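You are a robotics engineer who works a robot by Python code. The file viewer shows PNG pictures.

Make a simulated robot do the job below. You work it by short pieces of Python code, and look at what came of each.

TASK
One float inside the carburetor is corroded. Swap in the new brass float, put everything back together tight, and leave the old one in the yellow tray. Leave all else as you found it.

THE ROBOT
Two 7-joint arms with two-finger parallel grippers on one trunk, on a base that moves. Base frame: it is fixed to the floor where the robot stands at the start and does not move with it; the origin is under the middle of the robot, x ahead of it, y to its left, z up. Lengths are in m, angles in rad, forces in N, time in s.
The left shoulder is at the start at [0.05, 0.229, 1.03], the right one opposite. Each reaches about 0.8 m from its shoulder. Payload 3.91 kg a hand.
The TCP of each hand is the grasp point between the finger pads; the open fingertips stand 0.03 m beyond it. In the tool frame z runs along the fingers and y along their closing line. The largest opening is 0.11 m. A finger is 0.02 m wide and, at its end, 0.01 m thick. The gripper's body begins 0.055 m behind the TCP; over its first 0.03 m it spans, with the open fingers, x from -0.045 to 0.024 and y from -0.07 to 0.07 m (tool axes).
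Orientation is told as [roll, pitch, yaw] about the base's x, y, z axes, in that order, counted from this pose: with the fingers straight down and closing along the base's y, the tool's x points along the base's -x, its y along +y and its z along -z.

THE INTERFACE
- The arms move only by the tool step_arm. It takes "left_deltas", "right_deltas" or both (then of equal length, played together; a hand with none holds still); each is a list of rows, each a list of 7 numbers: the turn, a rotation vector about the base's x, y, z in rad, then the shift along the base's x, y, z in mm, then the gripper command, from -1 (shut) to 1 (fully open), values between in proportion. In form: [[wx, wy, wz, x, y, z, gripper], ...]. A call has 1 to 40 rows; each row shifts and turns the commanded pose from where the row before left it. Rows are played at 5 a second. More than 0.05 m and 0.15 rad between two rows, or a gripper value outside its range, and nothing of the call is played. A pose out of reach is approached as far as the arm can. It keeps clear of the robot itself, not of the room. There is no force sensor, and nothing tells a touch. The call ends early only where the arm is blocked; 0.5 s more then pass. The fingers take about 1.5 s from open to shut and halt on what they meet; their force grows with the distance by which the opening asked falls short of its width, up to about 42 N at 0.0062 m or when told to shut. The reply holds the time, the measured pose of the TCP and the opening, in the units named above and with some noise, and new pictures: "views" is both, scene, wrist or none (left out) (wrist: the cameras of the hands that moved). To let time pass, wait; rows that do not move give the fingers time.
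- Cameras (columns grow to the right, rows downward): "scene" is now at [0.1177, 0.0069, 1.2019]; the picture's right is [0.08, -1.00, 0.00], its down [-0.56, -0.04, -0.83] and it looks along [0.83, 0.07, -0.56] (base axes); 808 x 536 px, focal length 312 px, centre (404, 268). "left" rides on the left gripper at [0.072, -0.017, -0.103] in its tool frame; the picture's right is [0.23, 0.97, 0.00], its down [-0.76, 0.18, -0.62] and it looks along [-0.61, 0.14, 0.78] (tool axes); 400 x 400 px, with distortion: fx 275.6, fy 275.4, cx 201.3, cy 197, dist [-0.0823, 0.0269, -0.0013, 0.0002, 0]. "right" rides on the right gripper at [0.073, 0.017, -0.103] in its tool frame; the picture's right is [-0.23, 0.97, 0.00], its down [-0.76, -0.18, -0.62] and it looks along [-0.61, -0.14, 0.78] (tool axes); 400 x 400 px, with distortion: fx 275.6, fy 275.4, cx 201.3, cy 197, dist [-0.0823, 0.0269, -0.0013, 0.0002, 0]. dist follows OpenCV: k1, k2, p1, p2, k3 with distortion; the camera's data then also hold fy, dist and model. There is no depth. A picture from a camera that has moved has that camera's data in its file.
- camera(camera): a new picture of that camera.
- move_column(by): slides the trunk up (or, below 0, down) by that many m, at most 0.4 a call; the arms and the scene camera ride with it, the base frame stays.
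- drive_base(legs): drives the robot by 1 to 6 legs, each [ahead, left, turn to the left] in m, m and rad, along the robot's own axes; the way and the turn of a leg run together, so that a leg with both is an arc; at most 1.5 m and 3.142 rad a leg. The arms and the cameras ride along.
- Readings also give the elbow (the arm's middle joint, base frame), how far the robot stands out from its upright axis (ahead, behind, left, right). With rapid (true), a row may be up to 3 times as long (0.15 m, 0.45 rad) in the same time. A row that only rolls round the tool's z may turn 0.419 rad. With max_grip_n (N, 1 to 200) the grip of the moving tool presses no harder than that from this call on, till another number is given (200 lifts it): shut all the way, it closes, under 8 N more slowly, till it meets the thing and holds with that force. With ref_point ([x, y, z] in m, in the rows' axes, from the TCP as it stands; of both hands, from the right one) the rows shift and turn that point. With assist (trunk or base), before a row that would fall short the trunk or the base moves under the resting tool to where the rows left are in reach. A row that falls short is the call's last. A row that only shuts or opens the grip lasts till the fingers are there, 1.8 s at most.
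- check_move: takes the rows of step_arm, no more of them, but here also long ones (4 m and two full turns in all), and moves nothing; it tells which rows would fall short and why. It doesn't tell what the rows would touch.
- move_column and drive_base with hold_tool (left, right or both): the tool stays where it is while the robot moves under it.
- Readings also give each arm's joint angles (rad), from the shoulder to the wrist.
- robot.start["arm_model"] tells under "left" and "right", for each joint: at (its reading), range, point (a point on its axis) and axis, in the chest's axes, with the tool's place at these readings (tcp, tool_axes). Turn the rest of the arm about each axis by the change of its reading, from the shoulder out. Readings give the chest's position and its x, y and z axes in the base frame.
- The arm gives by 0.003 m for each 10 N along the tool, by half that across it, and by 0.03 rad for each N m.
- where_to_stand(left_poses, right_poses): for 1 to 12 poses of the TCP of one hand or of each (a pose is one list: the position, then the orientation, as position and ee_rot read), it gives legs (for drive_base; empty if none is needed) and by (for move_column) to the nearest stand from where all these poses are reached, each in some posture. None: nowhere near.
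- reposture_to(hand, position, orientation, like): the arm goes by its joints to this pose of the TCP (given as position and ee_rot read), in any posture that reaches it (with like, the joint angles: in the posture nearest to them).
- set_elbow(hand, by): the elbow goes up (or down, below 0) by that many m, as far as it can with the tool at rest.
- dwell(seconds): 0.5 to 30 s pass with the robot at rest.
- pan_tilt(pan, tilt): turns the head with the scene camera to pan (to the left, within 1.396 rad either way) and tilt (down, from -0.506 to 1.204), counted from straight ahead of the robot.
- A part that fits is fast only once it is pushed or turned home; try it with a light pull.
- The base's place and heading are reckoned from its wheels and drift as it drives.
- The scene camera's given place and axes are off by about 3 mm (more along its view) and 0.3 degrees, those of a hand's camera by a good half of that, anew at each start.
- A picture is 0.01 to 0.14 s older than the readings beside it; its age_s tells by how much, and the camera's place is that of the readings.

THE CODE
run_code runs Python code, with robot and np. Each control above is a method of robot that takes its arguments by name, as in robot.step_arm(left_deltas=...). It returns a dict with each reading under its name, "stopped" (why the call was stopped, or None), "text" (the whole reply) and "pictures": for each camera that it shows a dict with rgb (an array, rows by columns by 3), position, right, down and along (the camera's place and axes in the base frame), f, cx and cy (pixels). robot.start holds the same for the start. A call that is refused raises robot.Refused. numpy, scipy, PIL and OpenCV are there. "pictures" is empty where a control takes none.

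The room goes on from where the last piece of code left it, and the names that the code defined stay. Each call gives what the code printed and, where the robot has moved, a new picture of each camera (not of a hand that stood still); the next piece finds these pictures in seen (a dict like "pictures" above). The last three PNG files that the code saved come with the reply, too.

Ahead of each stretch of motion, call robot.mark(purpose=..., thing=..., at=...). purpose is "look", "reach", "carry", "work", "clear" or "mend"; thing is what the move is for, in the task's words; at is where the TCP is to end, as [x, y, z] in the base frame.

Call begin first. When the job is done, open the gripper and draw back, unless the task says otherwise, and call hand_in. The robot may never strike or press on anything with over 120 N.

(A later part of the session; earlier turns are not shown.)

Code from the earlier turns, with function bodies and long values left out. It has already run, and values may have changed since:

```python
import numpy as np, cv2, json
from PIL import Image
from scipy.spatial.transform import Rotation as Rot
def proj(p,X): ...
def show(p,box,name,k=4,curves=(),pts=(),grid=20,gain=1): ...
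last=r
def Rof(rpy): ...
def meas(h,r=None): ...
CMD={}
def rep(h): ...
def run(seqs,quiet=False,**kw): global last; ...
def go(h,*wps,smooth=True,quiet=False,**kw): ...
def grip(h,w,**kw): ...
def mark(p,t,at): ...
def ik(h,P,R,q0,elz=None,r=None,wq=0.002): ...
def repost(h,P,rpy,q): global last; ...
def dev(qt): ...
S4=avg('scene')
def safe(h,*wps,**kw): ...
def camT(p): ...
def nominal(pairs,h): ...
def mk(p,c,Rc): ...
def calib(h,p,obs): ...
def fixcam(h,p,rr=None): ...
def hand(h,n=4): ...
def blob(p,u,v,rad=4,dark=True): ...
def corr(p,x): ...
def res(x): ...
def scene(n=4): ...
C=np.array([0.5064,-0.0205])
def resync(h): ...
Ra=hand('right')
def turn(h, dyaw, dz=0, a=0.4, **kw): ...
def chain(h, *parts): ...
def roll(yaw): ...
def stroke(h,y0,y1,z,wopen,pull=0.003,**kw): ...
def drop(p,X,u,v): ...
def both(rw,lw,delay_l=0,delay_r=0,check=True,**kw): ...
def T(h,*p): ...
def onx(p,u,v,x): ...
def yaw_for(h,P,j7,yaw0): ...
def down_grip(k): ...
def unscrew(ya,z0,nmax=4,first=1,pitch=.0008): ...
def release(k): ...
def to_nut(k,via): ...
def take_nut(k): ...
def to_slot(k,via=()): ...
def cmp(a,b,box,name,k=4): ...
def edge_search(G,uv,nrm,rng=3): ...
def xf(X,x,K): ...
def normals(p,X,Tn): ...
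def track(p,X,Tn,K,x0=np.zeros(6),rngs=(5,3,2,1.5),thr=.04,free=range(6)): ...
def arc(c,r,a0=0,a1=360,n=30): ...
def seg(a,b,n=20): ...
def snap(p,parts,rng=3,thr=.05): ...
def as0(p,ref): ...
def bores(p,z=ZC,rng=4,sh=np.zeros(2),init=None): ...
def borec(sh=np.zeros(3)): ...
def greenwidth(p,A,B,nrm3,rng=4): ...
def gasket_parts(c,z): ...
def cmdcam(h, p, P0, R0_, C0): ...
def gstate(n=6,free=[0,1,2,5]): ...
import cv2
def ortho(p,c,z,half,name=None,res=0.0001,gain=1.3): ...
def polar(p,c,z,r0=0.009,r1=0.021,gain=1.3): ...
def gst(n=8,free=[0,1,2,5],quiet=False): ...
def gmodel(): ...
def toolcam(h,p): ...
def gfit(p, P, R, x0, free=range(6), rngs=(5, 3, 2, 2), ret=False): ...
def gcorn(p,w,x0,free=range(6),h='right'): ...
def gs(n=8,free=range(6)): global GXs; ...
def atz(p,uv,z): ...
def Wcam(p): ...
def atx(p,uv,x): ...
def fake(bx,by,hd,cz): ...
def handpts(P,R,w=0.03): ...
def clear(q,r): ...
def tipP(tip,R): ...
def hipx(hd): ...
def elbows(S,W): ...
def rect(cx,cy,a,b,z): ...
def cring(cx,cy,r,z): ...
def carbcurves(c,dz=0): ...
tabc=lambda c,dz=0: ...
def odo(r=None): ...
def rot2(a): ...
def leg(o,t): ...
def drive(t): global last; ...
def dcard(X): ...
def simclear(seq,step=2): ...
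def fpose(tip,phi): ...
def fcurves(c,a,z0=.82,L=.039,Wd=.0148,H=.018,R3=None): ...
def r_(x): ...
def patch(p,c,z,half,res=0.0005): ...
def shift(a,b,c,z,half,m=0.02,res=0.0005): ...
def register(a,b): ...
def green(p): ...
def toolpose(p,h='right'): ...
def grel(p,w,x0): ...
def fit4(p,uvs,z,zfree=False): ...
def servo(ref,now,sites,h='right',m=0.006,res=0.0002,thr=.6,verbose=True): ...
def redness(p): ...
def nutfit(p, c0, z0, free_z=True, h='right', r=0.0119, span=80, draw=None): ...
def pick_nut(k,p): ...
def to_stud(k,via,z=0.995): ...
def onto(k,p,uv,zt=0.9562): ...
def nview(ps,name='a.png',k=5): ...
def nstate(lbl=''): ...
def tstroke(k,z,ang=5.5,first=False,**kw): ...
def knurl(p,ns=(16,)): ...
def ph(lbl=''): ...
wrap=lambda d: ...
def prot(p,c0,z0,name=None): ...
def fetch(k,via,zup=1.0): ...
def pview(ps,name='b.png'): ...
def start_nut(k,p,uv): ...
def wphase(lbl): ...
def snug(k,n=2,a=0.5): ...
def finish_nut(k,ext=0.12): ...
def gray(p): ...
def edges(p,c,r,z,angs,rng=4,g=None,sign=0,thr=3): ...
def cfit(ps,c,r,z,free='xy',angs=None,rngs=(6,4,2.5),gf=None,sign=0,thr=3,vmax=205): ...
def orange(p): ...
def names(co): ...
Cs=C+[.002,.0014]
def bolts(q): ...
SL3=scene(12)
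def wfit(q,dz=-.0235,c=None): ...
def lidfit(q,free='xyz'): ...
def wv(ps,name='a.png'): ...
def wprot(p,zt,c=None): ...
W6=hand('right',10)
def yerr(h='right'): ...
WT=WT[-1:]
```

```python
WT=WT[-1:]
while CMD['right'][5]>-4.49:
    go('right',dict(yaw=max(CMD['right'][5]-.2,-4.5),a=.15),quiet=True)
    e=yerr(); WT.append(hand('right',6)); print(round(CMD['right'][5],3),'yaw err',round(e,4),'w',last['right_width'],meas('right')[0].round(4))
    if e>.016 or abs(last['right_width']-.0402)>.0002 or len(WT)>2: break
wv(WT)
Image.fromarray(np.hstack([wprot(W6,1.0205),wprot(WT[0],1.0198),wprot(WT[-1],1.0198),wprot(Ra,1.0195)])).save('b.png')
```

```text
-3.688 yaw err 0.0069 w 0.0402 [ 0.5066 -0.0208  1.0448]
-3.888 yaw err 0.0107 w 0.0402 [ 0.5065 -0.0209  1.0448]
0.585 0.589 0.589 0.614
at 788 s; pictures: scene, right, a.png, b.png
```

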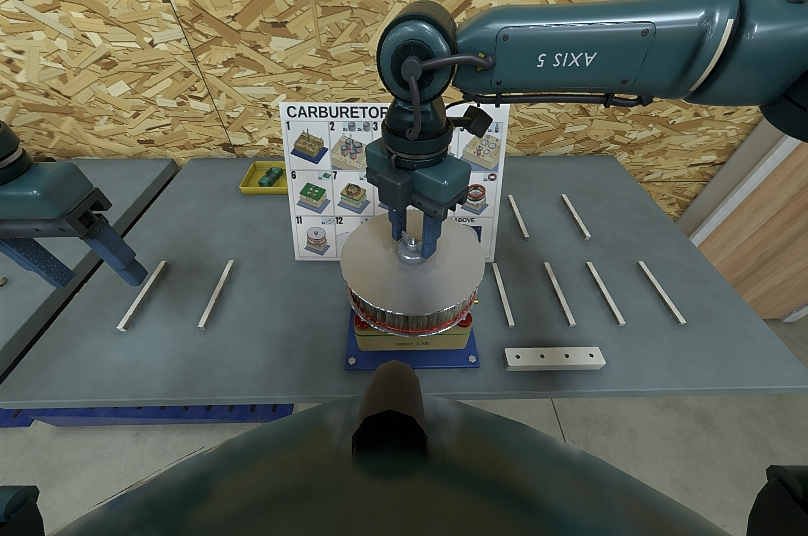

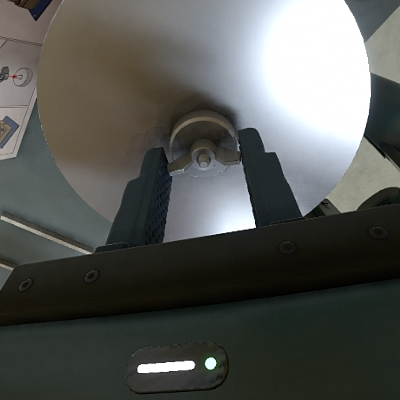

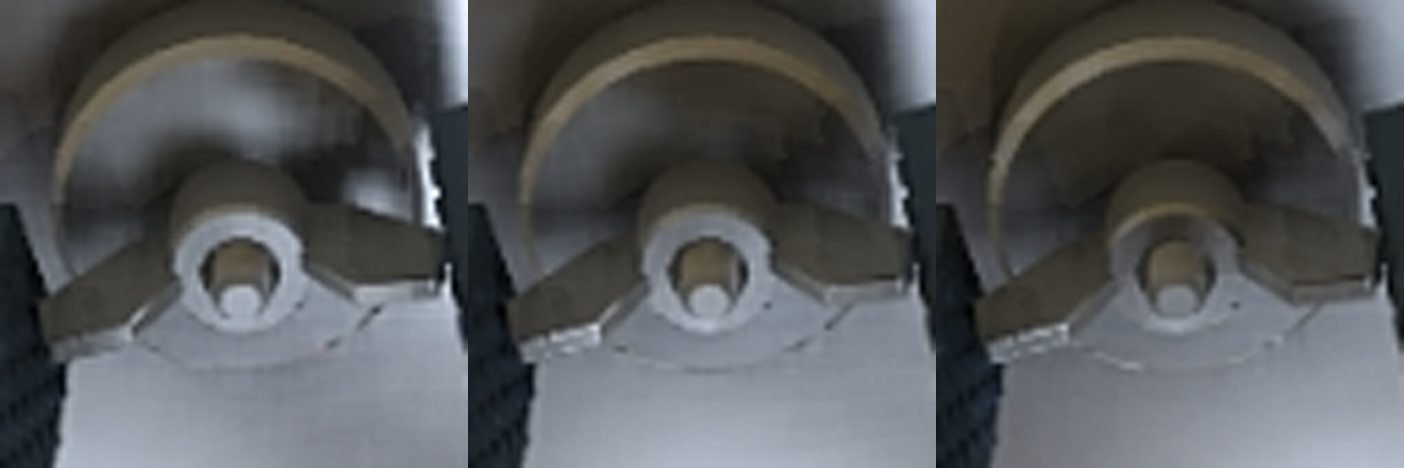

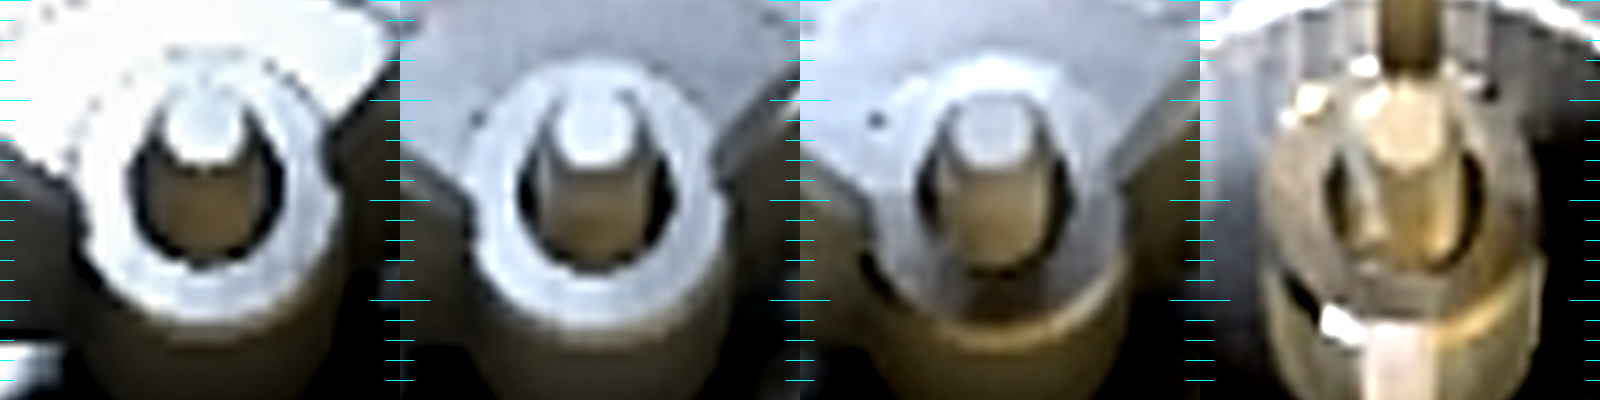

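```python
WT=WT[-1:]
while CMD['right'][5]>-4.68:
    go('right',dict(yaw=max(CMD['right'][5]-.2,-4.69),a=.15),quiet=True)
    e=yerr(); WT.append(hand('right',6)); print(round(CMD['right'][5],3),'yaw err',round(e,4),'w',last['right_width'],meas('right')[0].round(4),last['right_joint angles'][6])
    if e>.018 or abs(last['right_width']-.0402)>.0002 or len(WT)>2: break
wv(WT)
```

```text
-4.088 yaw err 0.0117 w 0.0402 [ 0.5059 -0.0212  1.0462] 2.306
-4.288 yaw err 0.0077 w 0.0402 [ 0.5058 -0.0212  1.0462] 2.501
at 790 s; pictures: scene, right, a.png
```

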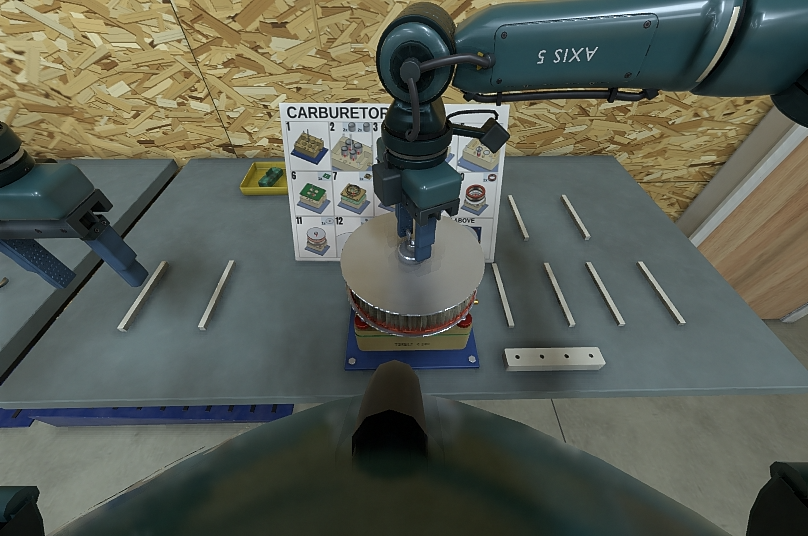

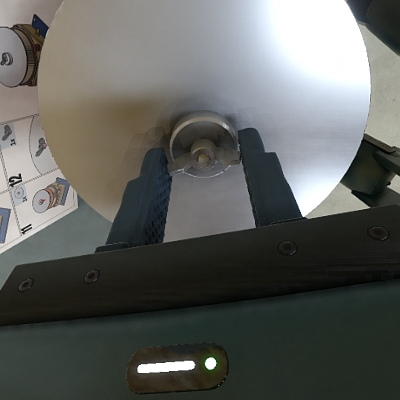

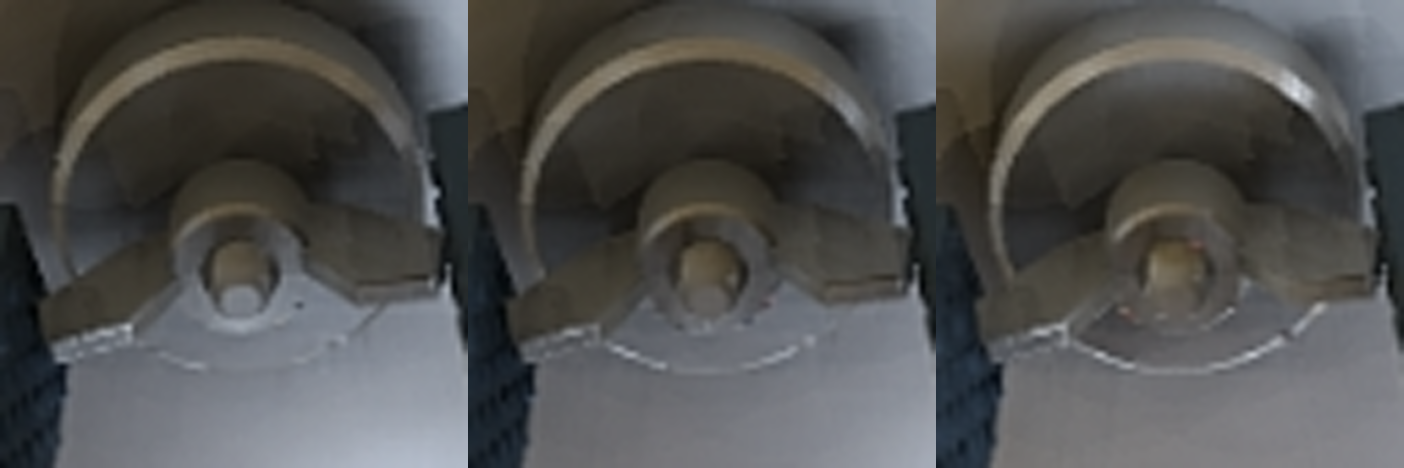

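```python
SW=scene(16)
def unroll(q,r=.095,z0=.945,z1=.995):
    th=np.radians(np.linspace(115,245,1300)); zz=np.linspace(z1+.01,z0-.01,300); TH_,Z=np.meshgrid(th,zz)
    uv=proj(q,np.c_[Cs[0]-.001+r*np.cos(TH_.ravel()),Cs[1]-.001+r*np.sin(TH_.ravel()),Z.ravel()]).astype(np.float32).reshape(300,1300,2)
    return np.clip(cv2.remap(q['rgb'].astype(np.float32),uv[...,0],uv[...,1],cv2.INTER_CUBIC)*1.5,0,255).astype(np.uint8)
Image.fromarray(np.vstack([unroll(q) for q in(S4,SL3,SW)])).save('a.png')
WN_=hand('right',16)
show(WN_,(160,100,250,190),'b.png',11,grid=0,gain=1.6)
```

```text
at 790 s; pictures: a.png, b.png
```

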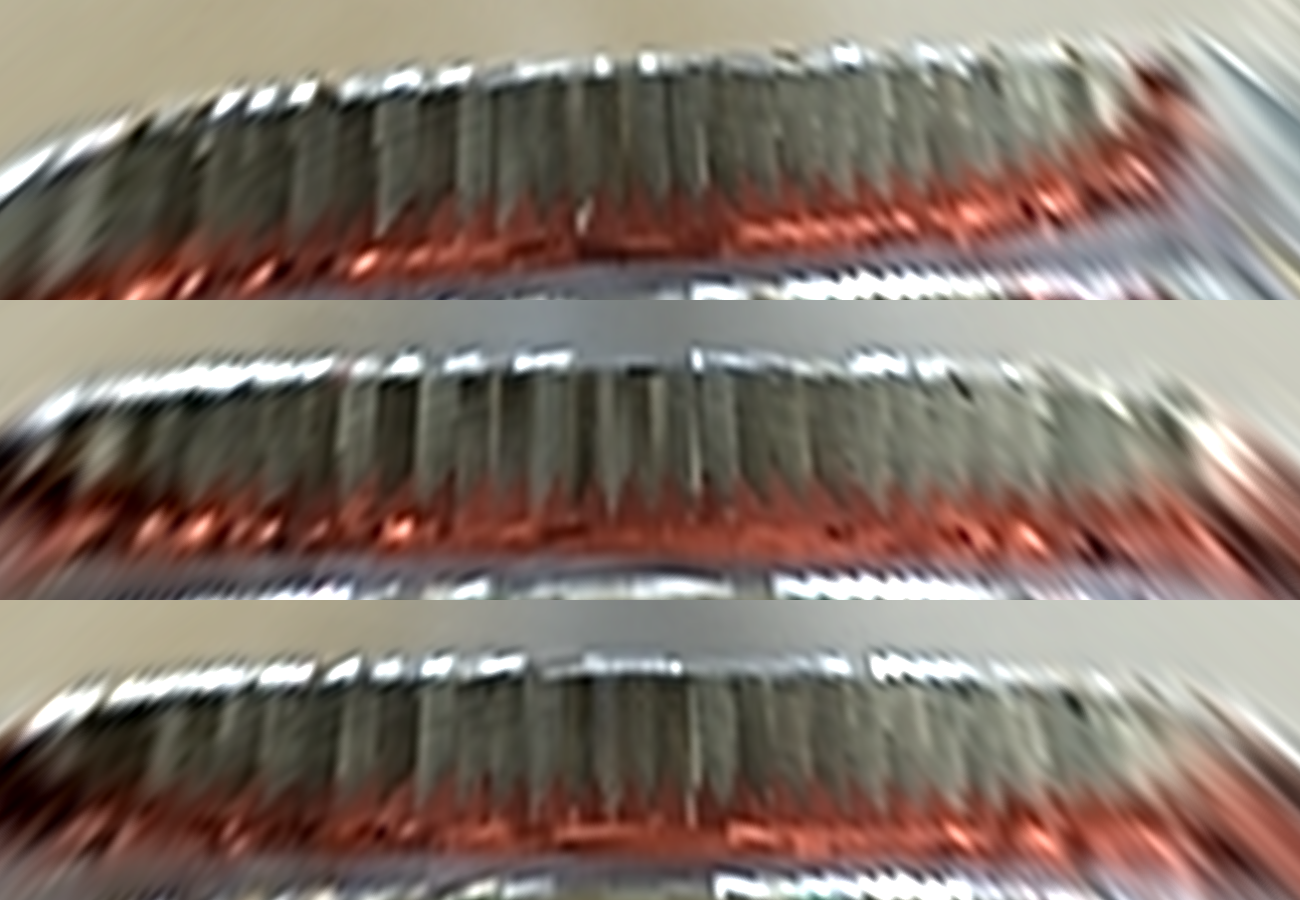

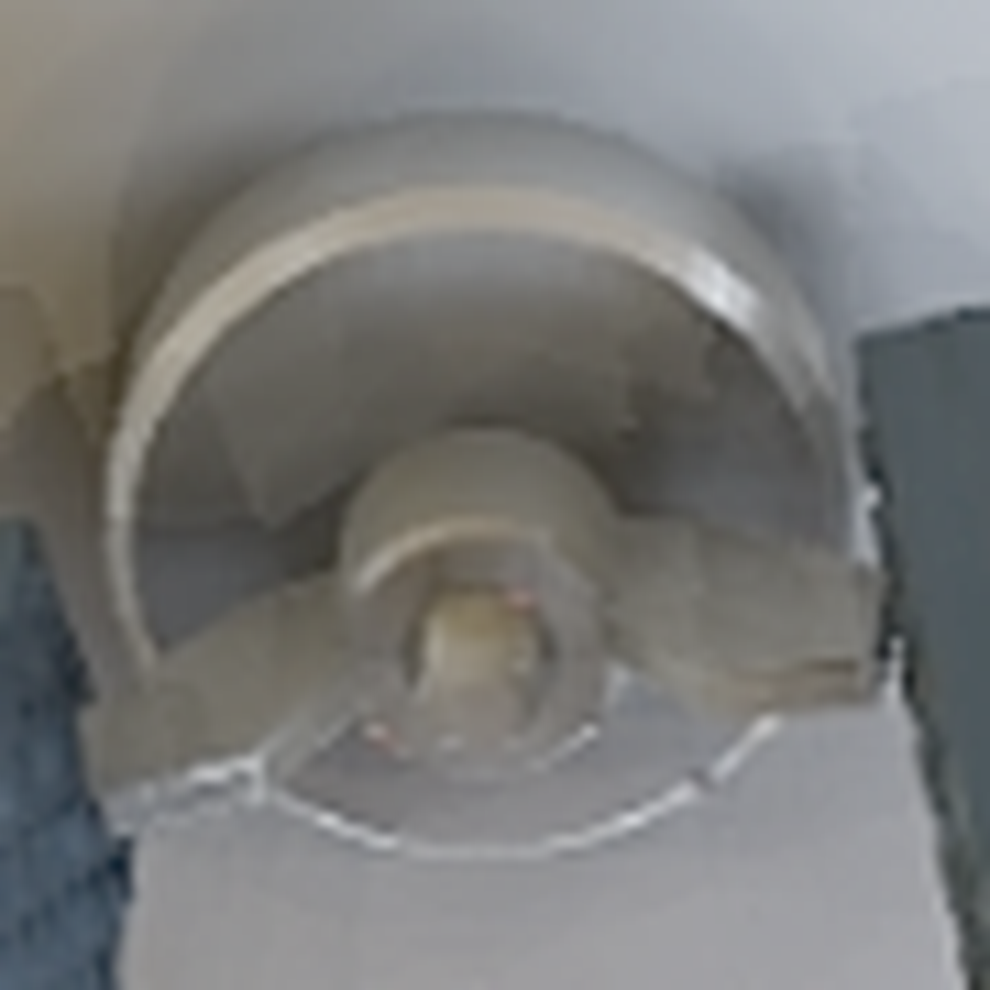

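```python
WT=WT[-1:]
while CMD['right'][5]>-4.68:
    go('right',dict(yaw=max(CMD['right'][5]-.2,-4.69),a=.15),quiet=True)
    e=yerr(); WT.append(hand('right',6)); print(round(CMD['right'][5],3),'yaw err',round(e,4),'w',last['right_width'],meas('right')[0].round(4),last['right_joint angles'][6])
    if e>.02 or abs(last['right_width']-.0402)>.0002 or len(WT)>2: break
wv(WT)
```

```text
-4.488 yaw err 0.0127 w 0.0402 [ 0.5056 -0.0213  1.0461] 2.693
-4.688 yaw err 0.0127 w 0.0402 [ 0.5056 -0.0198  1.0467] 2.887
at 792 s; pictures: scene, right, a.png
```

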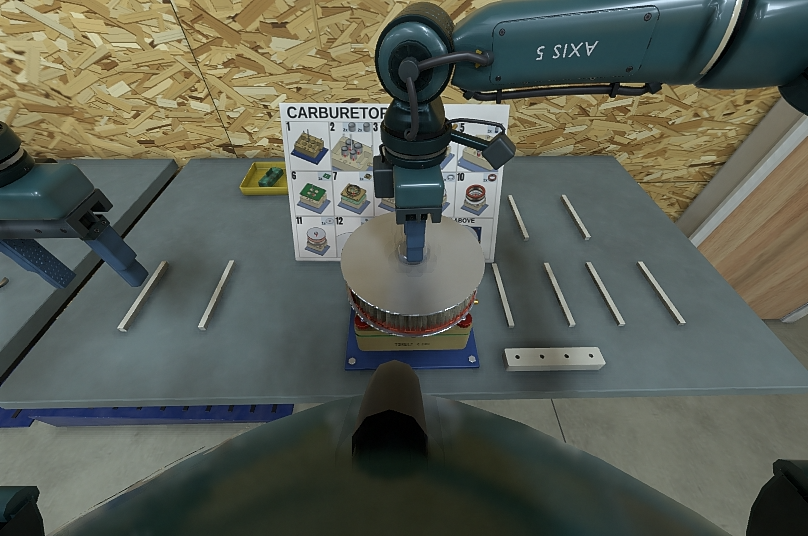

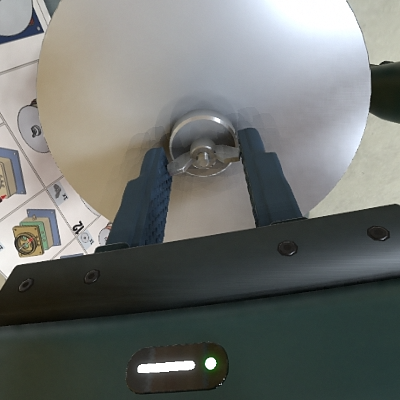

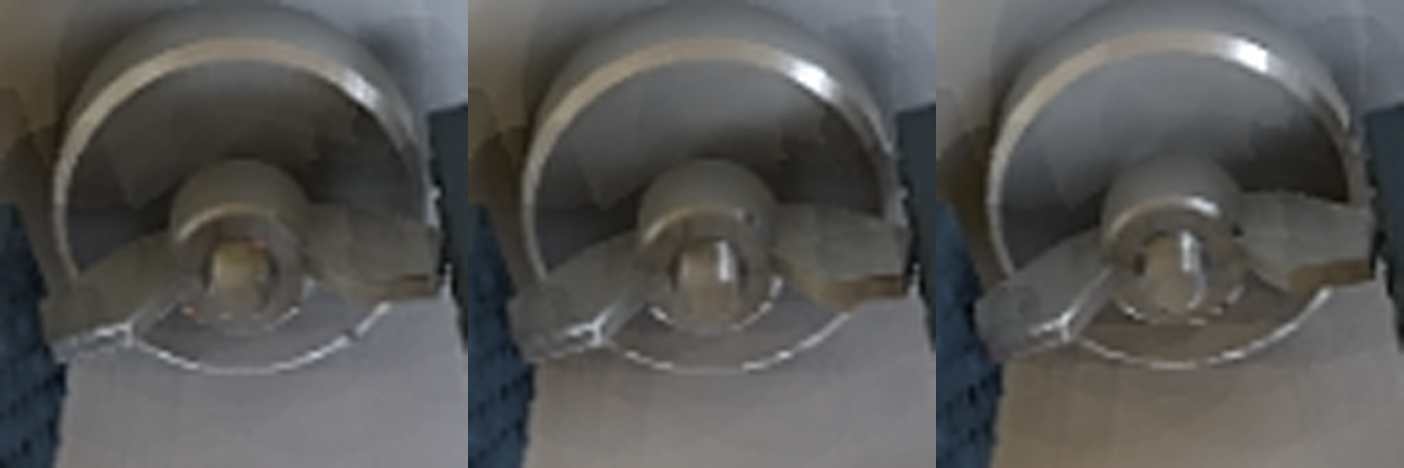

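```python
Wa=hand('right',12)
go('right',dict(yaw=-4.775,a=.09))
Wb=hand('right',12); print(yerr())
cmp(Wa,Wb,(150,105,260,195),'a.png',10)
def wingview(q,z=1.0275):
    P,R=toolpose(q); b=lidfit(q,'xy')[0]
    return ortho(q,C,z,.028,res=.0001,gain=1.5)
Image.fromarray(np.hstack([wingview(q) for q in(WT[1],Wa,Wb)])).save('b.png')
```

```text
right t=793.0 P=[ 0.5056 -0.0192  1.0467] err_mm=[-2.   0.   1.2] yaw=-4.775 rerr=[-0.006 -0.001  0.008] w=0.0402 j7=2.974 
0.008319293146189658
at 793 s; pictures: scene, right, a.png, b.png
```

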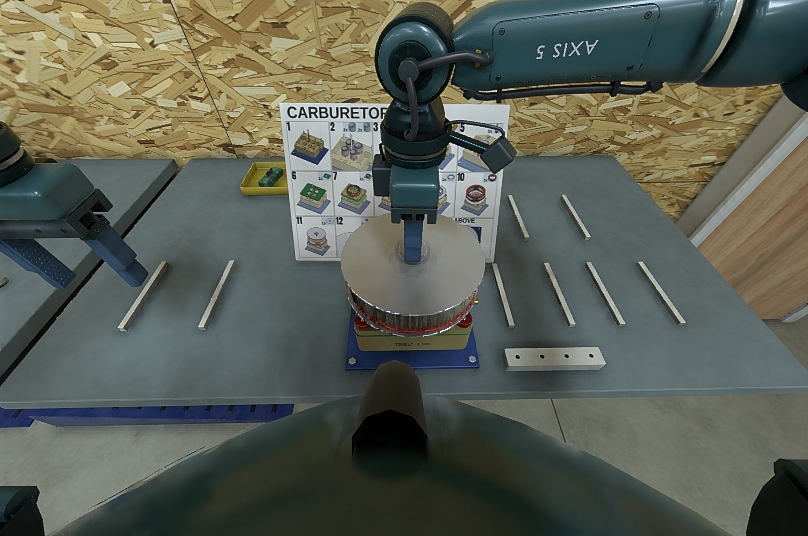

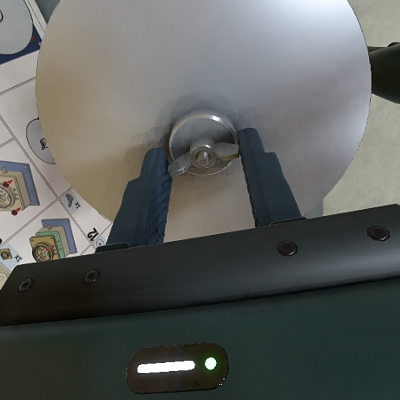

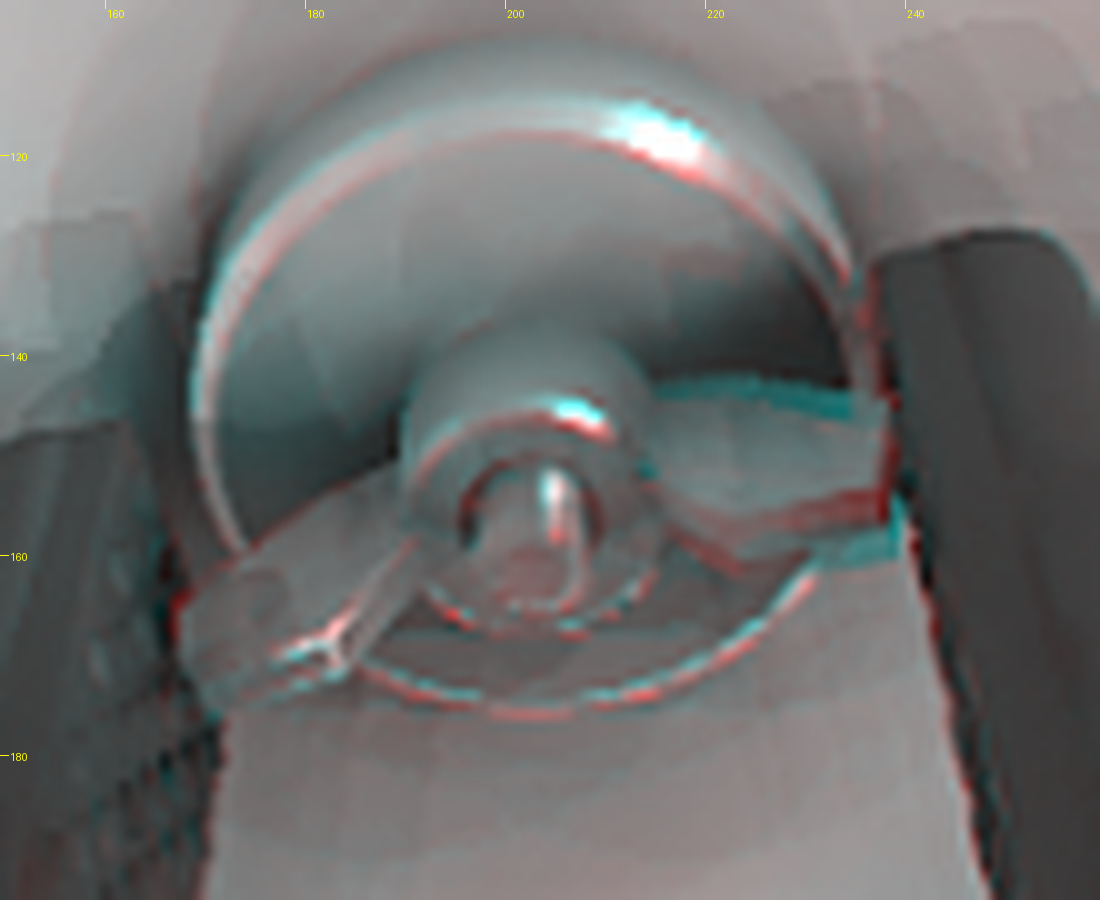

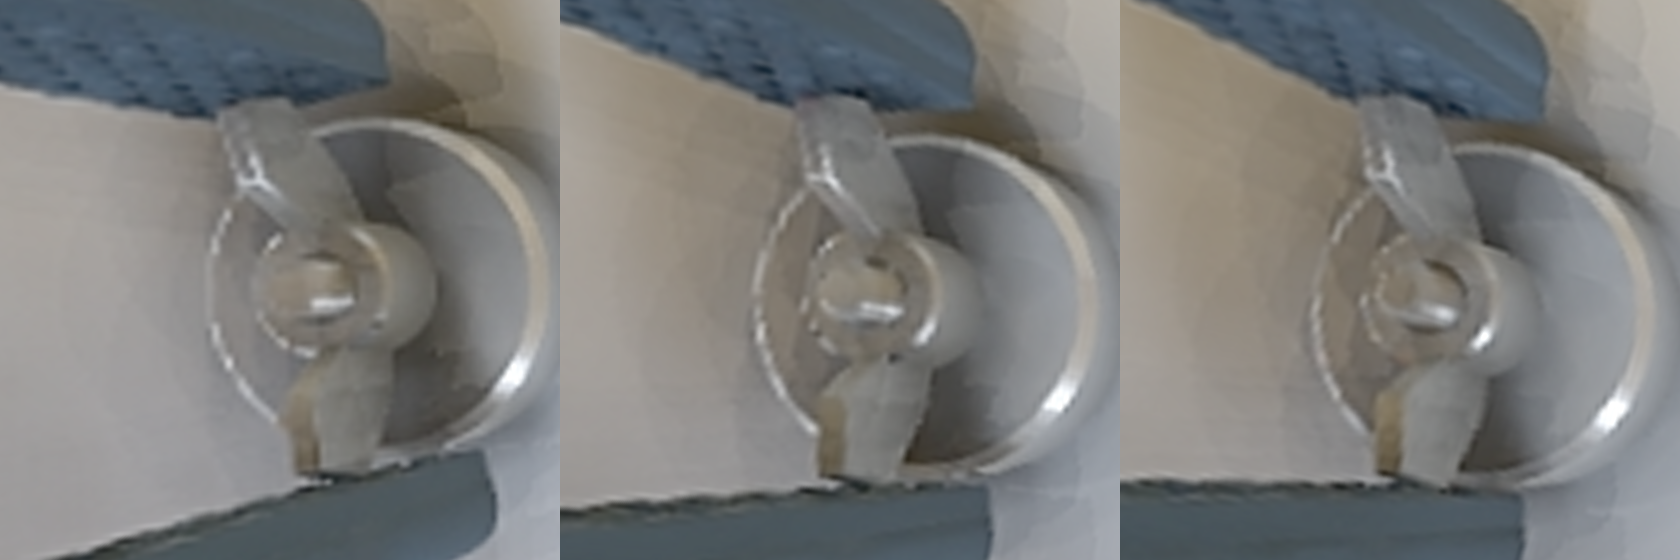

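```python
mark('clear','wing nut',[0.42,-0.34,1.09])
grip('right',0.056)
Wc=hand('right',10)
safe('right',dict(z=1.085,v=.016),dict(p=[0.49,-0.09,1.105],yaw=-4.2,a=.148,w=.06),dict(p=[0.42,-0.34,1.09],yaw=-np.pi,a=.148,w=.07))
SE=scene(16)
Image.fromarray(np.hstack([wingview(q) for q in(Wb,Wc)])).save('b.png')
Image.fromarray(np.hstack([cv2.resize(q['rgb'][y0:y0+190,x0:x0+170],None,fx=5,fy=5,interpolation=cv2.INTER_CUBIC) for q,x0,y0 in((S4,328,190),(SE,328,190))]).astype(np.uint8)).save('a.png')
show(SE,(225,145,305,215),'c.png',10,grid=0)
```

```text
right t=793.5 P=[ 0.5058 -0.0193  1.0467] err_mm=[-1.8 -0.1  1.2] yaw=-4.775 rerr=[-0.004  0.003 -0.002] w=0.0562 j7=2.983 
right t=797.4 P=[ 0.4191 -0.3399  1.0892] err_mm=[-0.9  0.1 -0.8] yaw=-3.142 rerr=[0.001 0.    0.002] w=0.07 j7=0.782
at 797 s; pictures: scene, right, b.png, a.png, c.png
```

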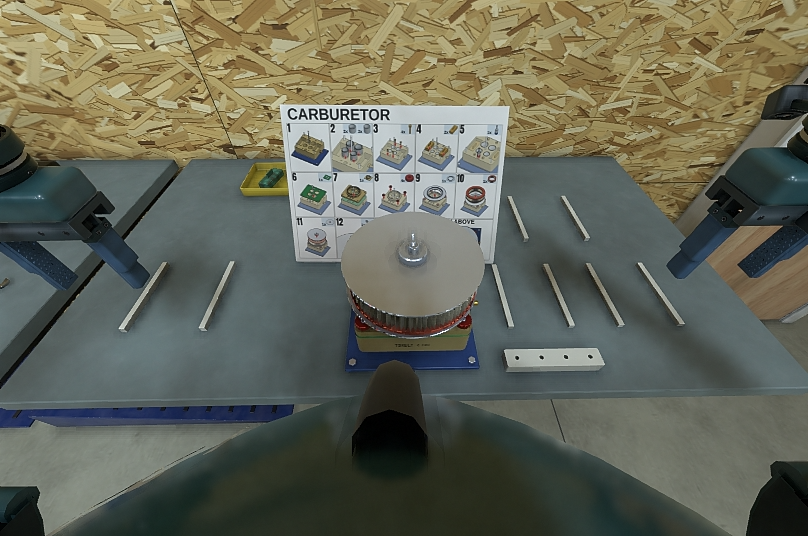

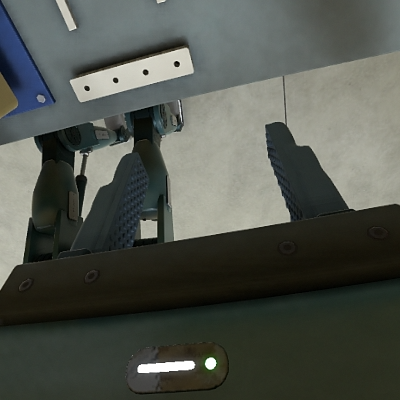

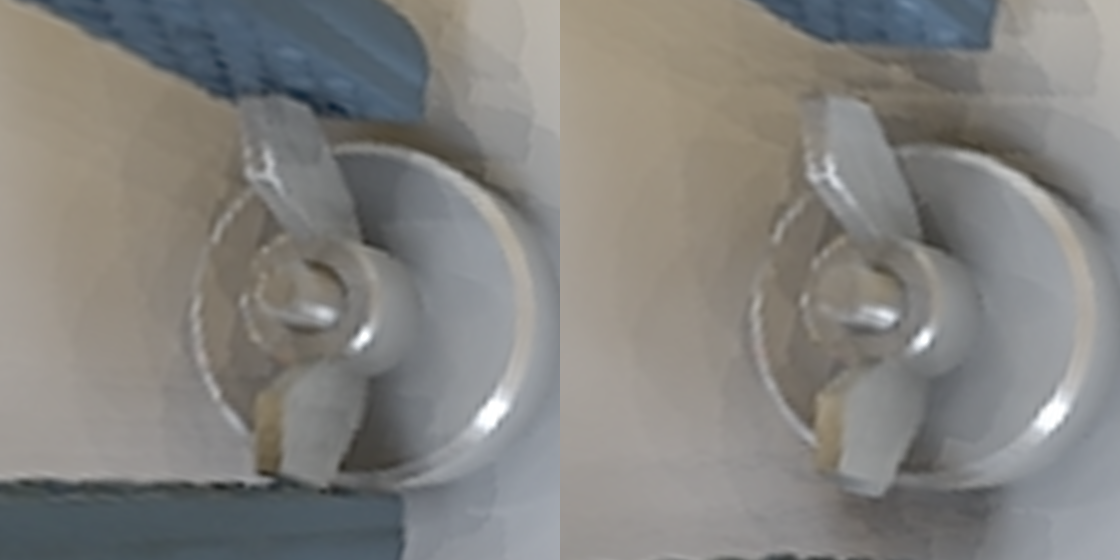

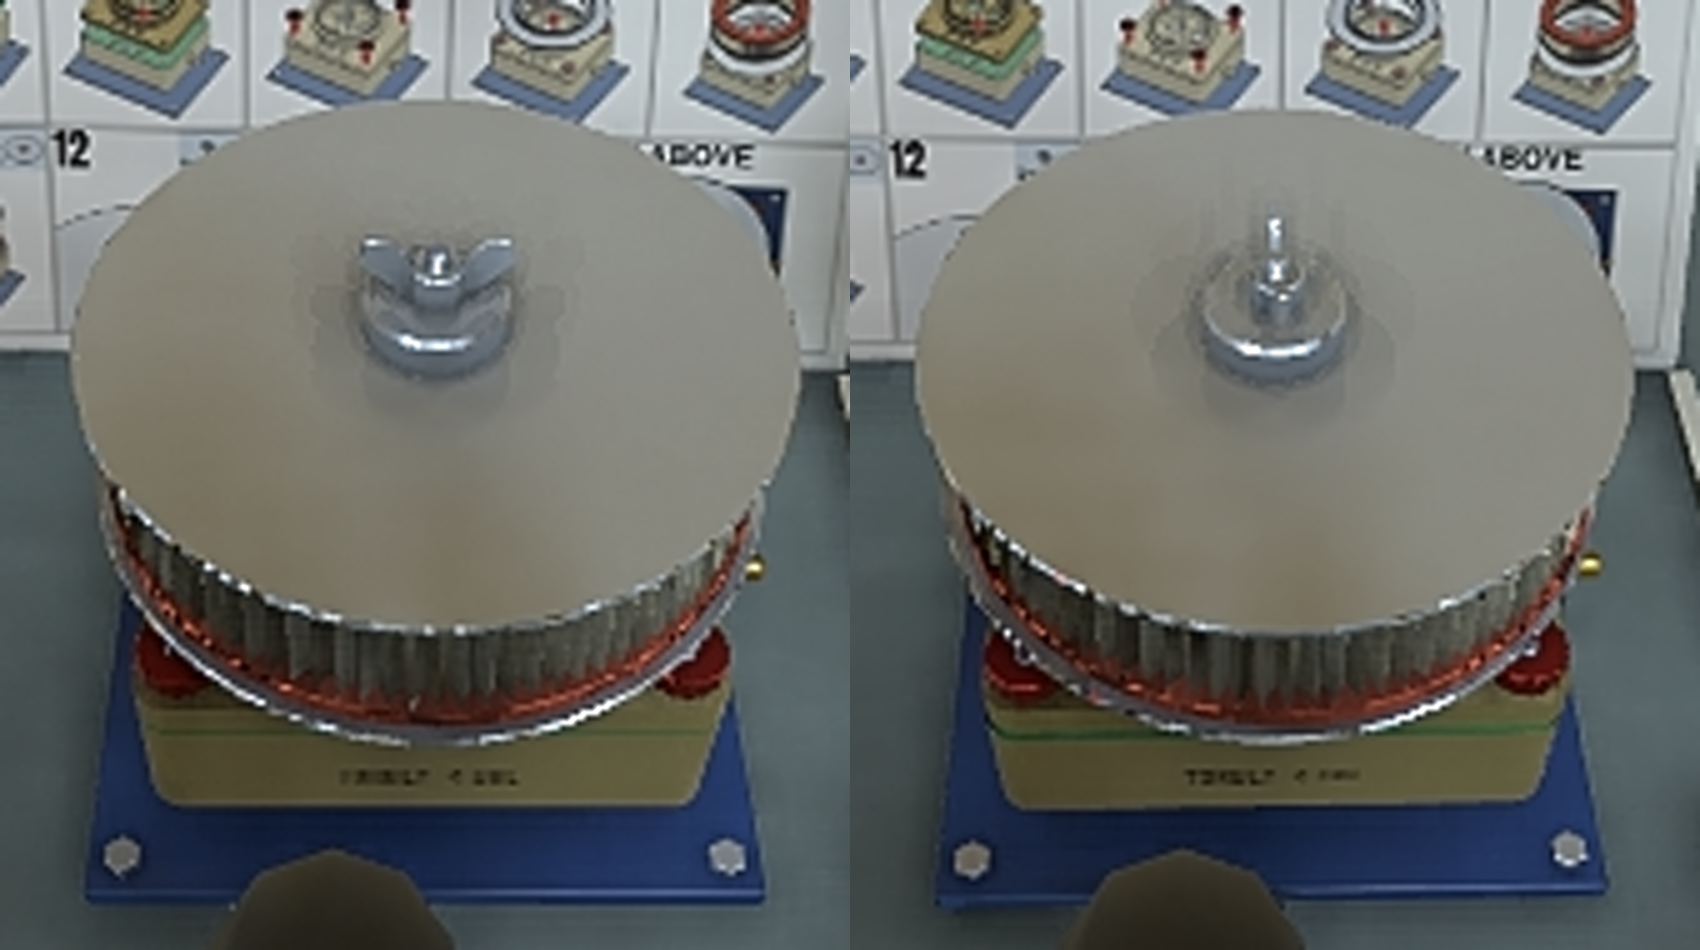

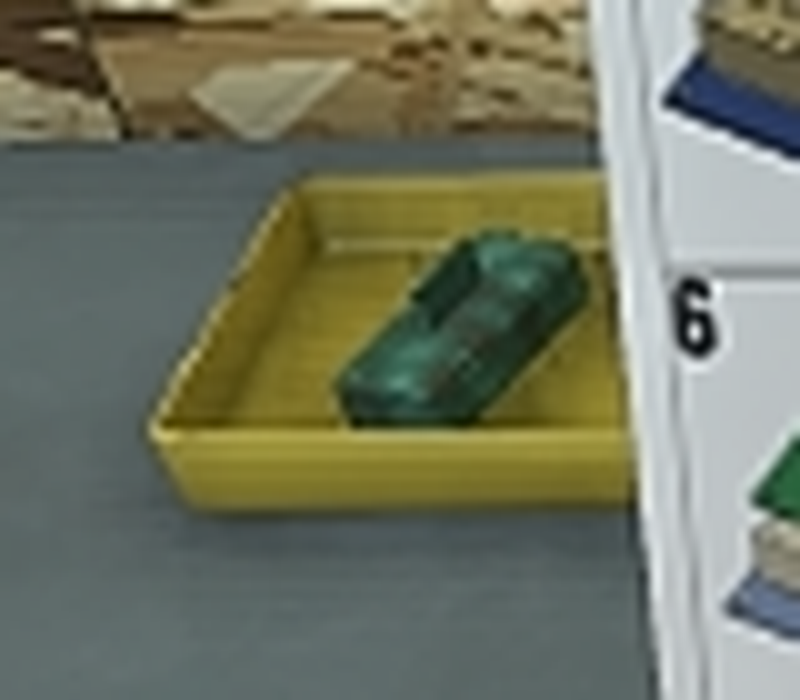

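Request:
hand_in()

```text
Handed in.
```

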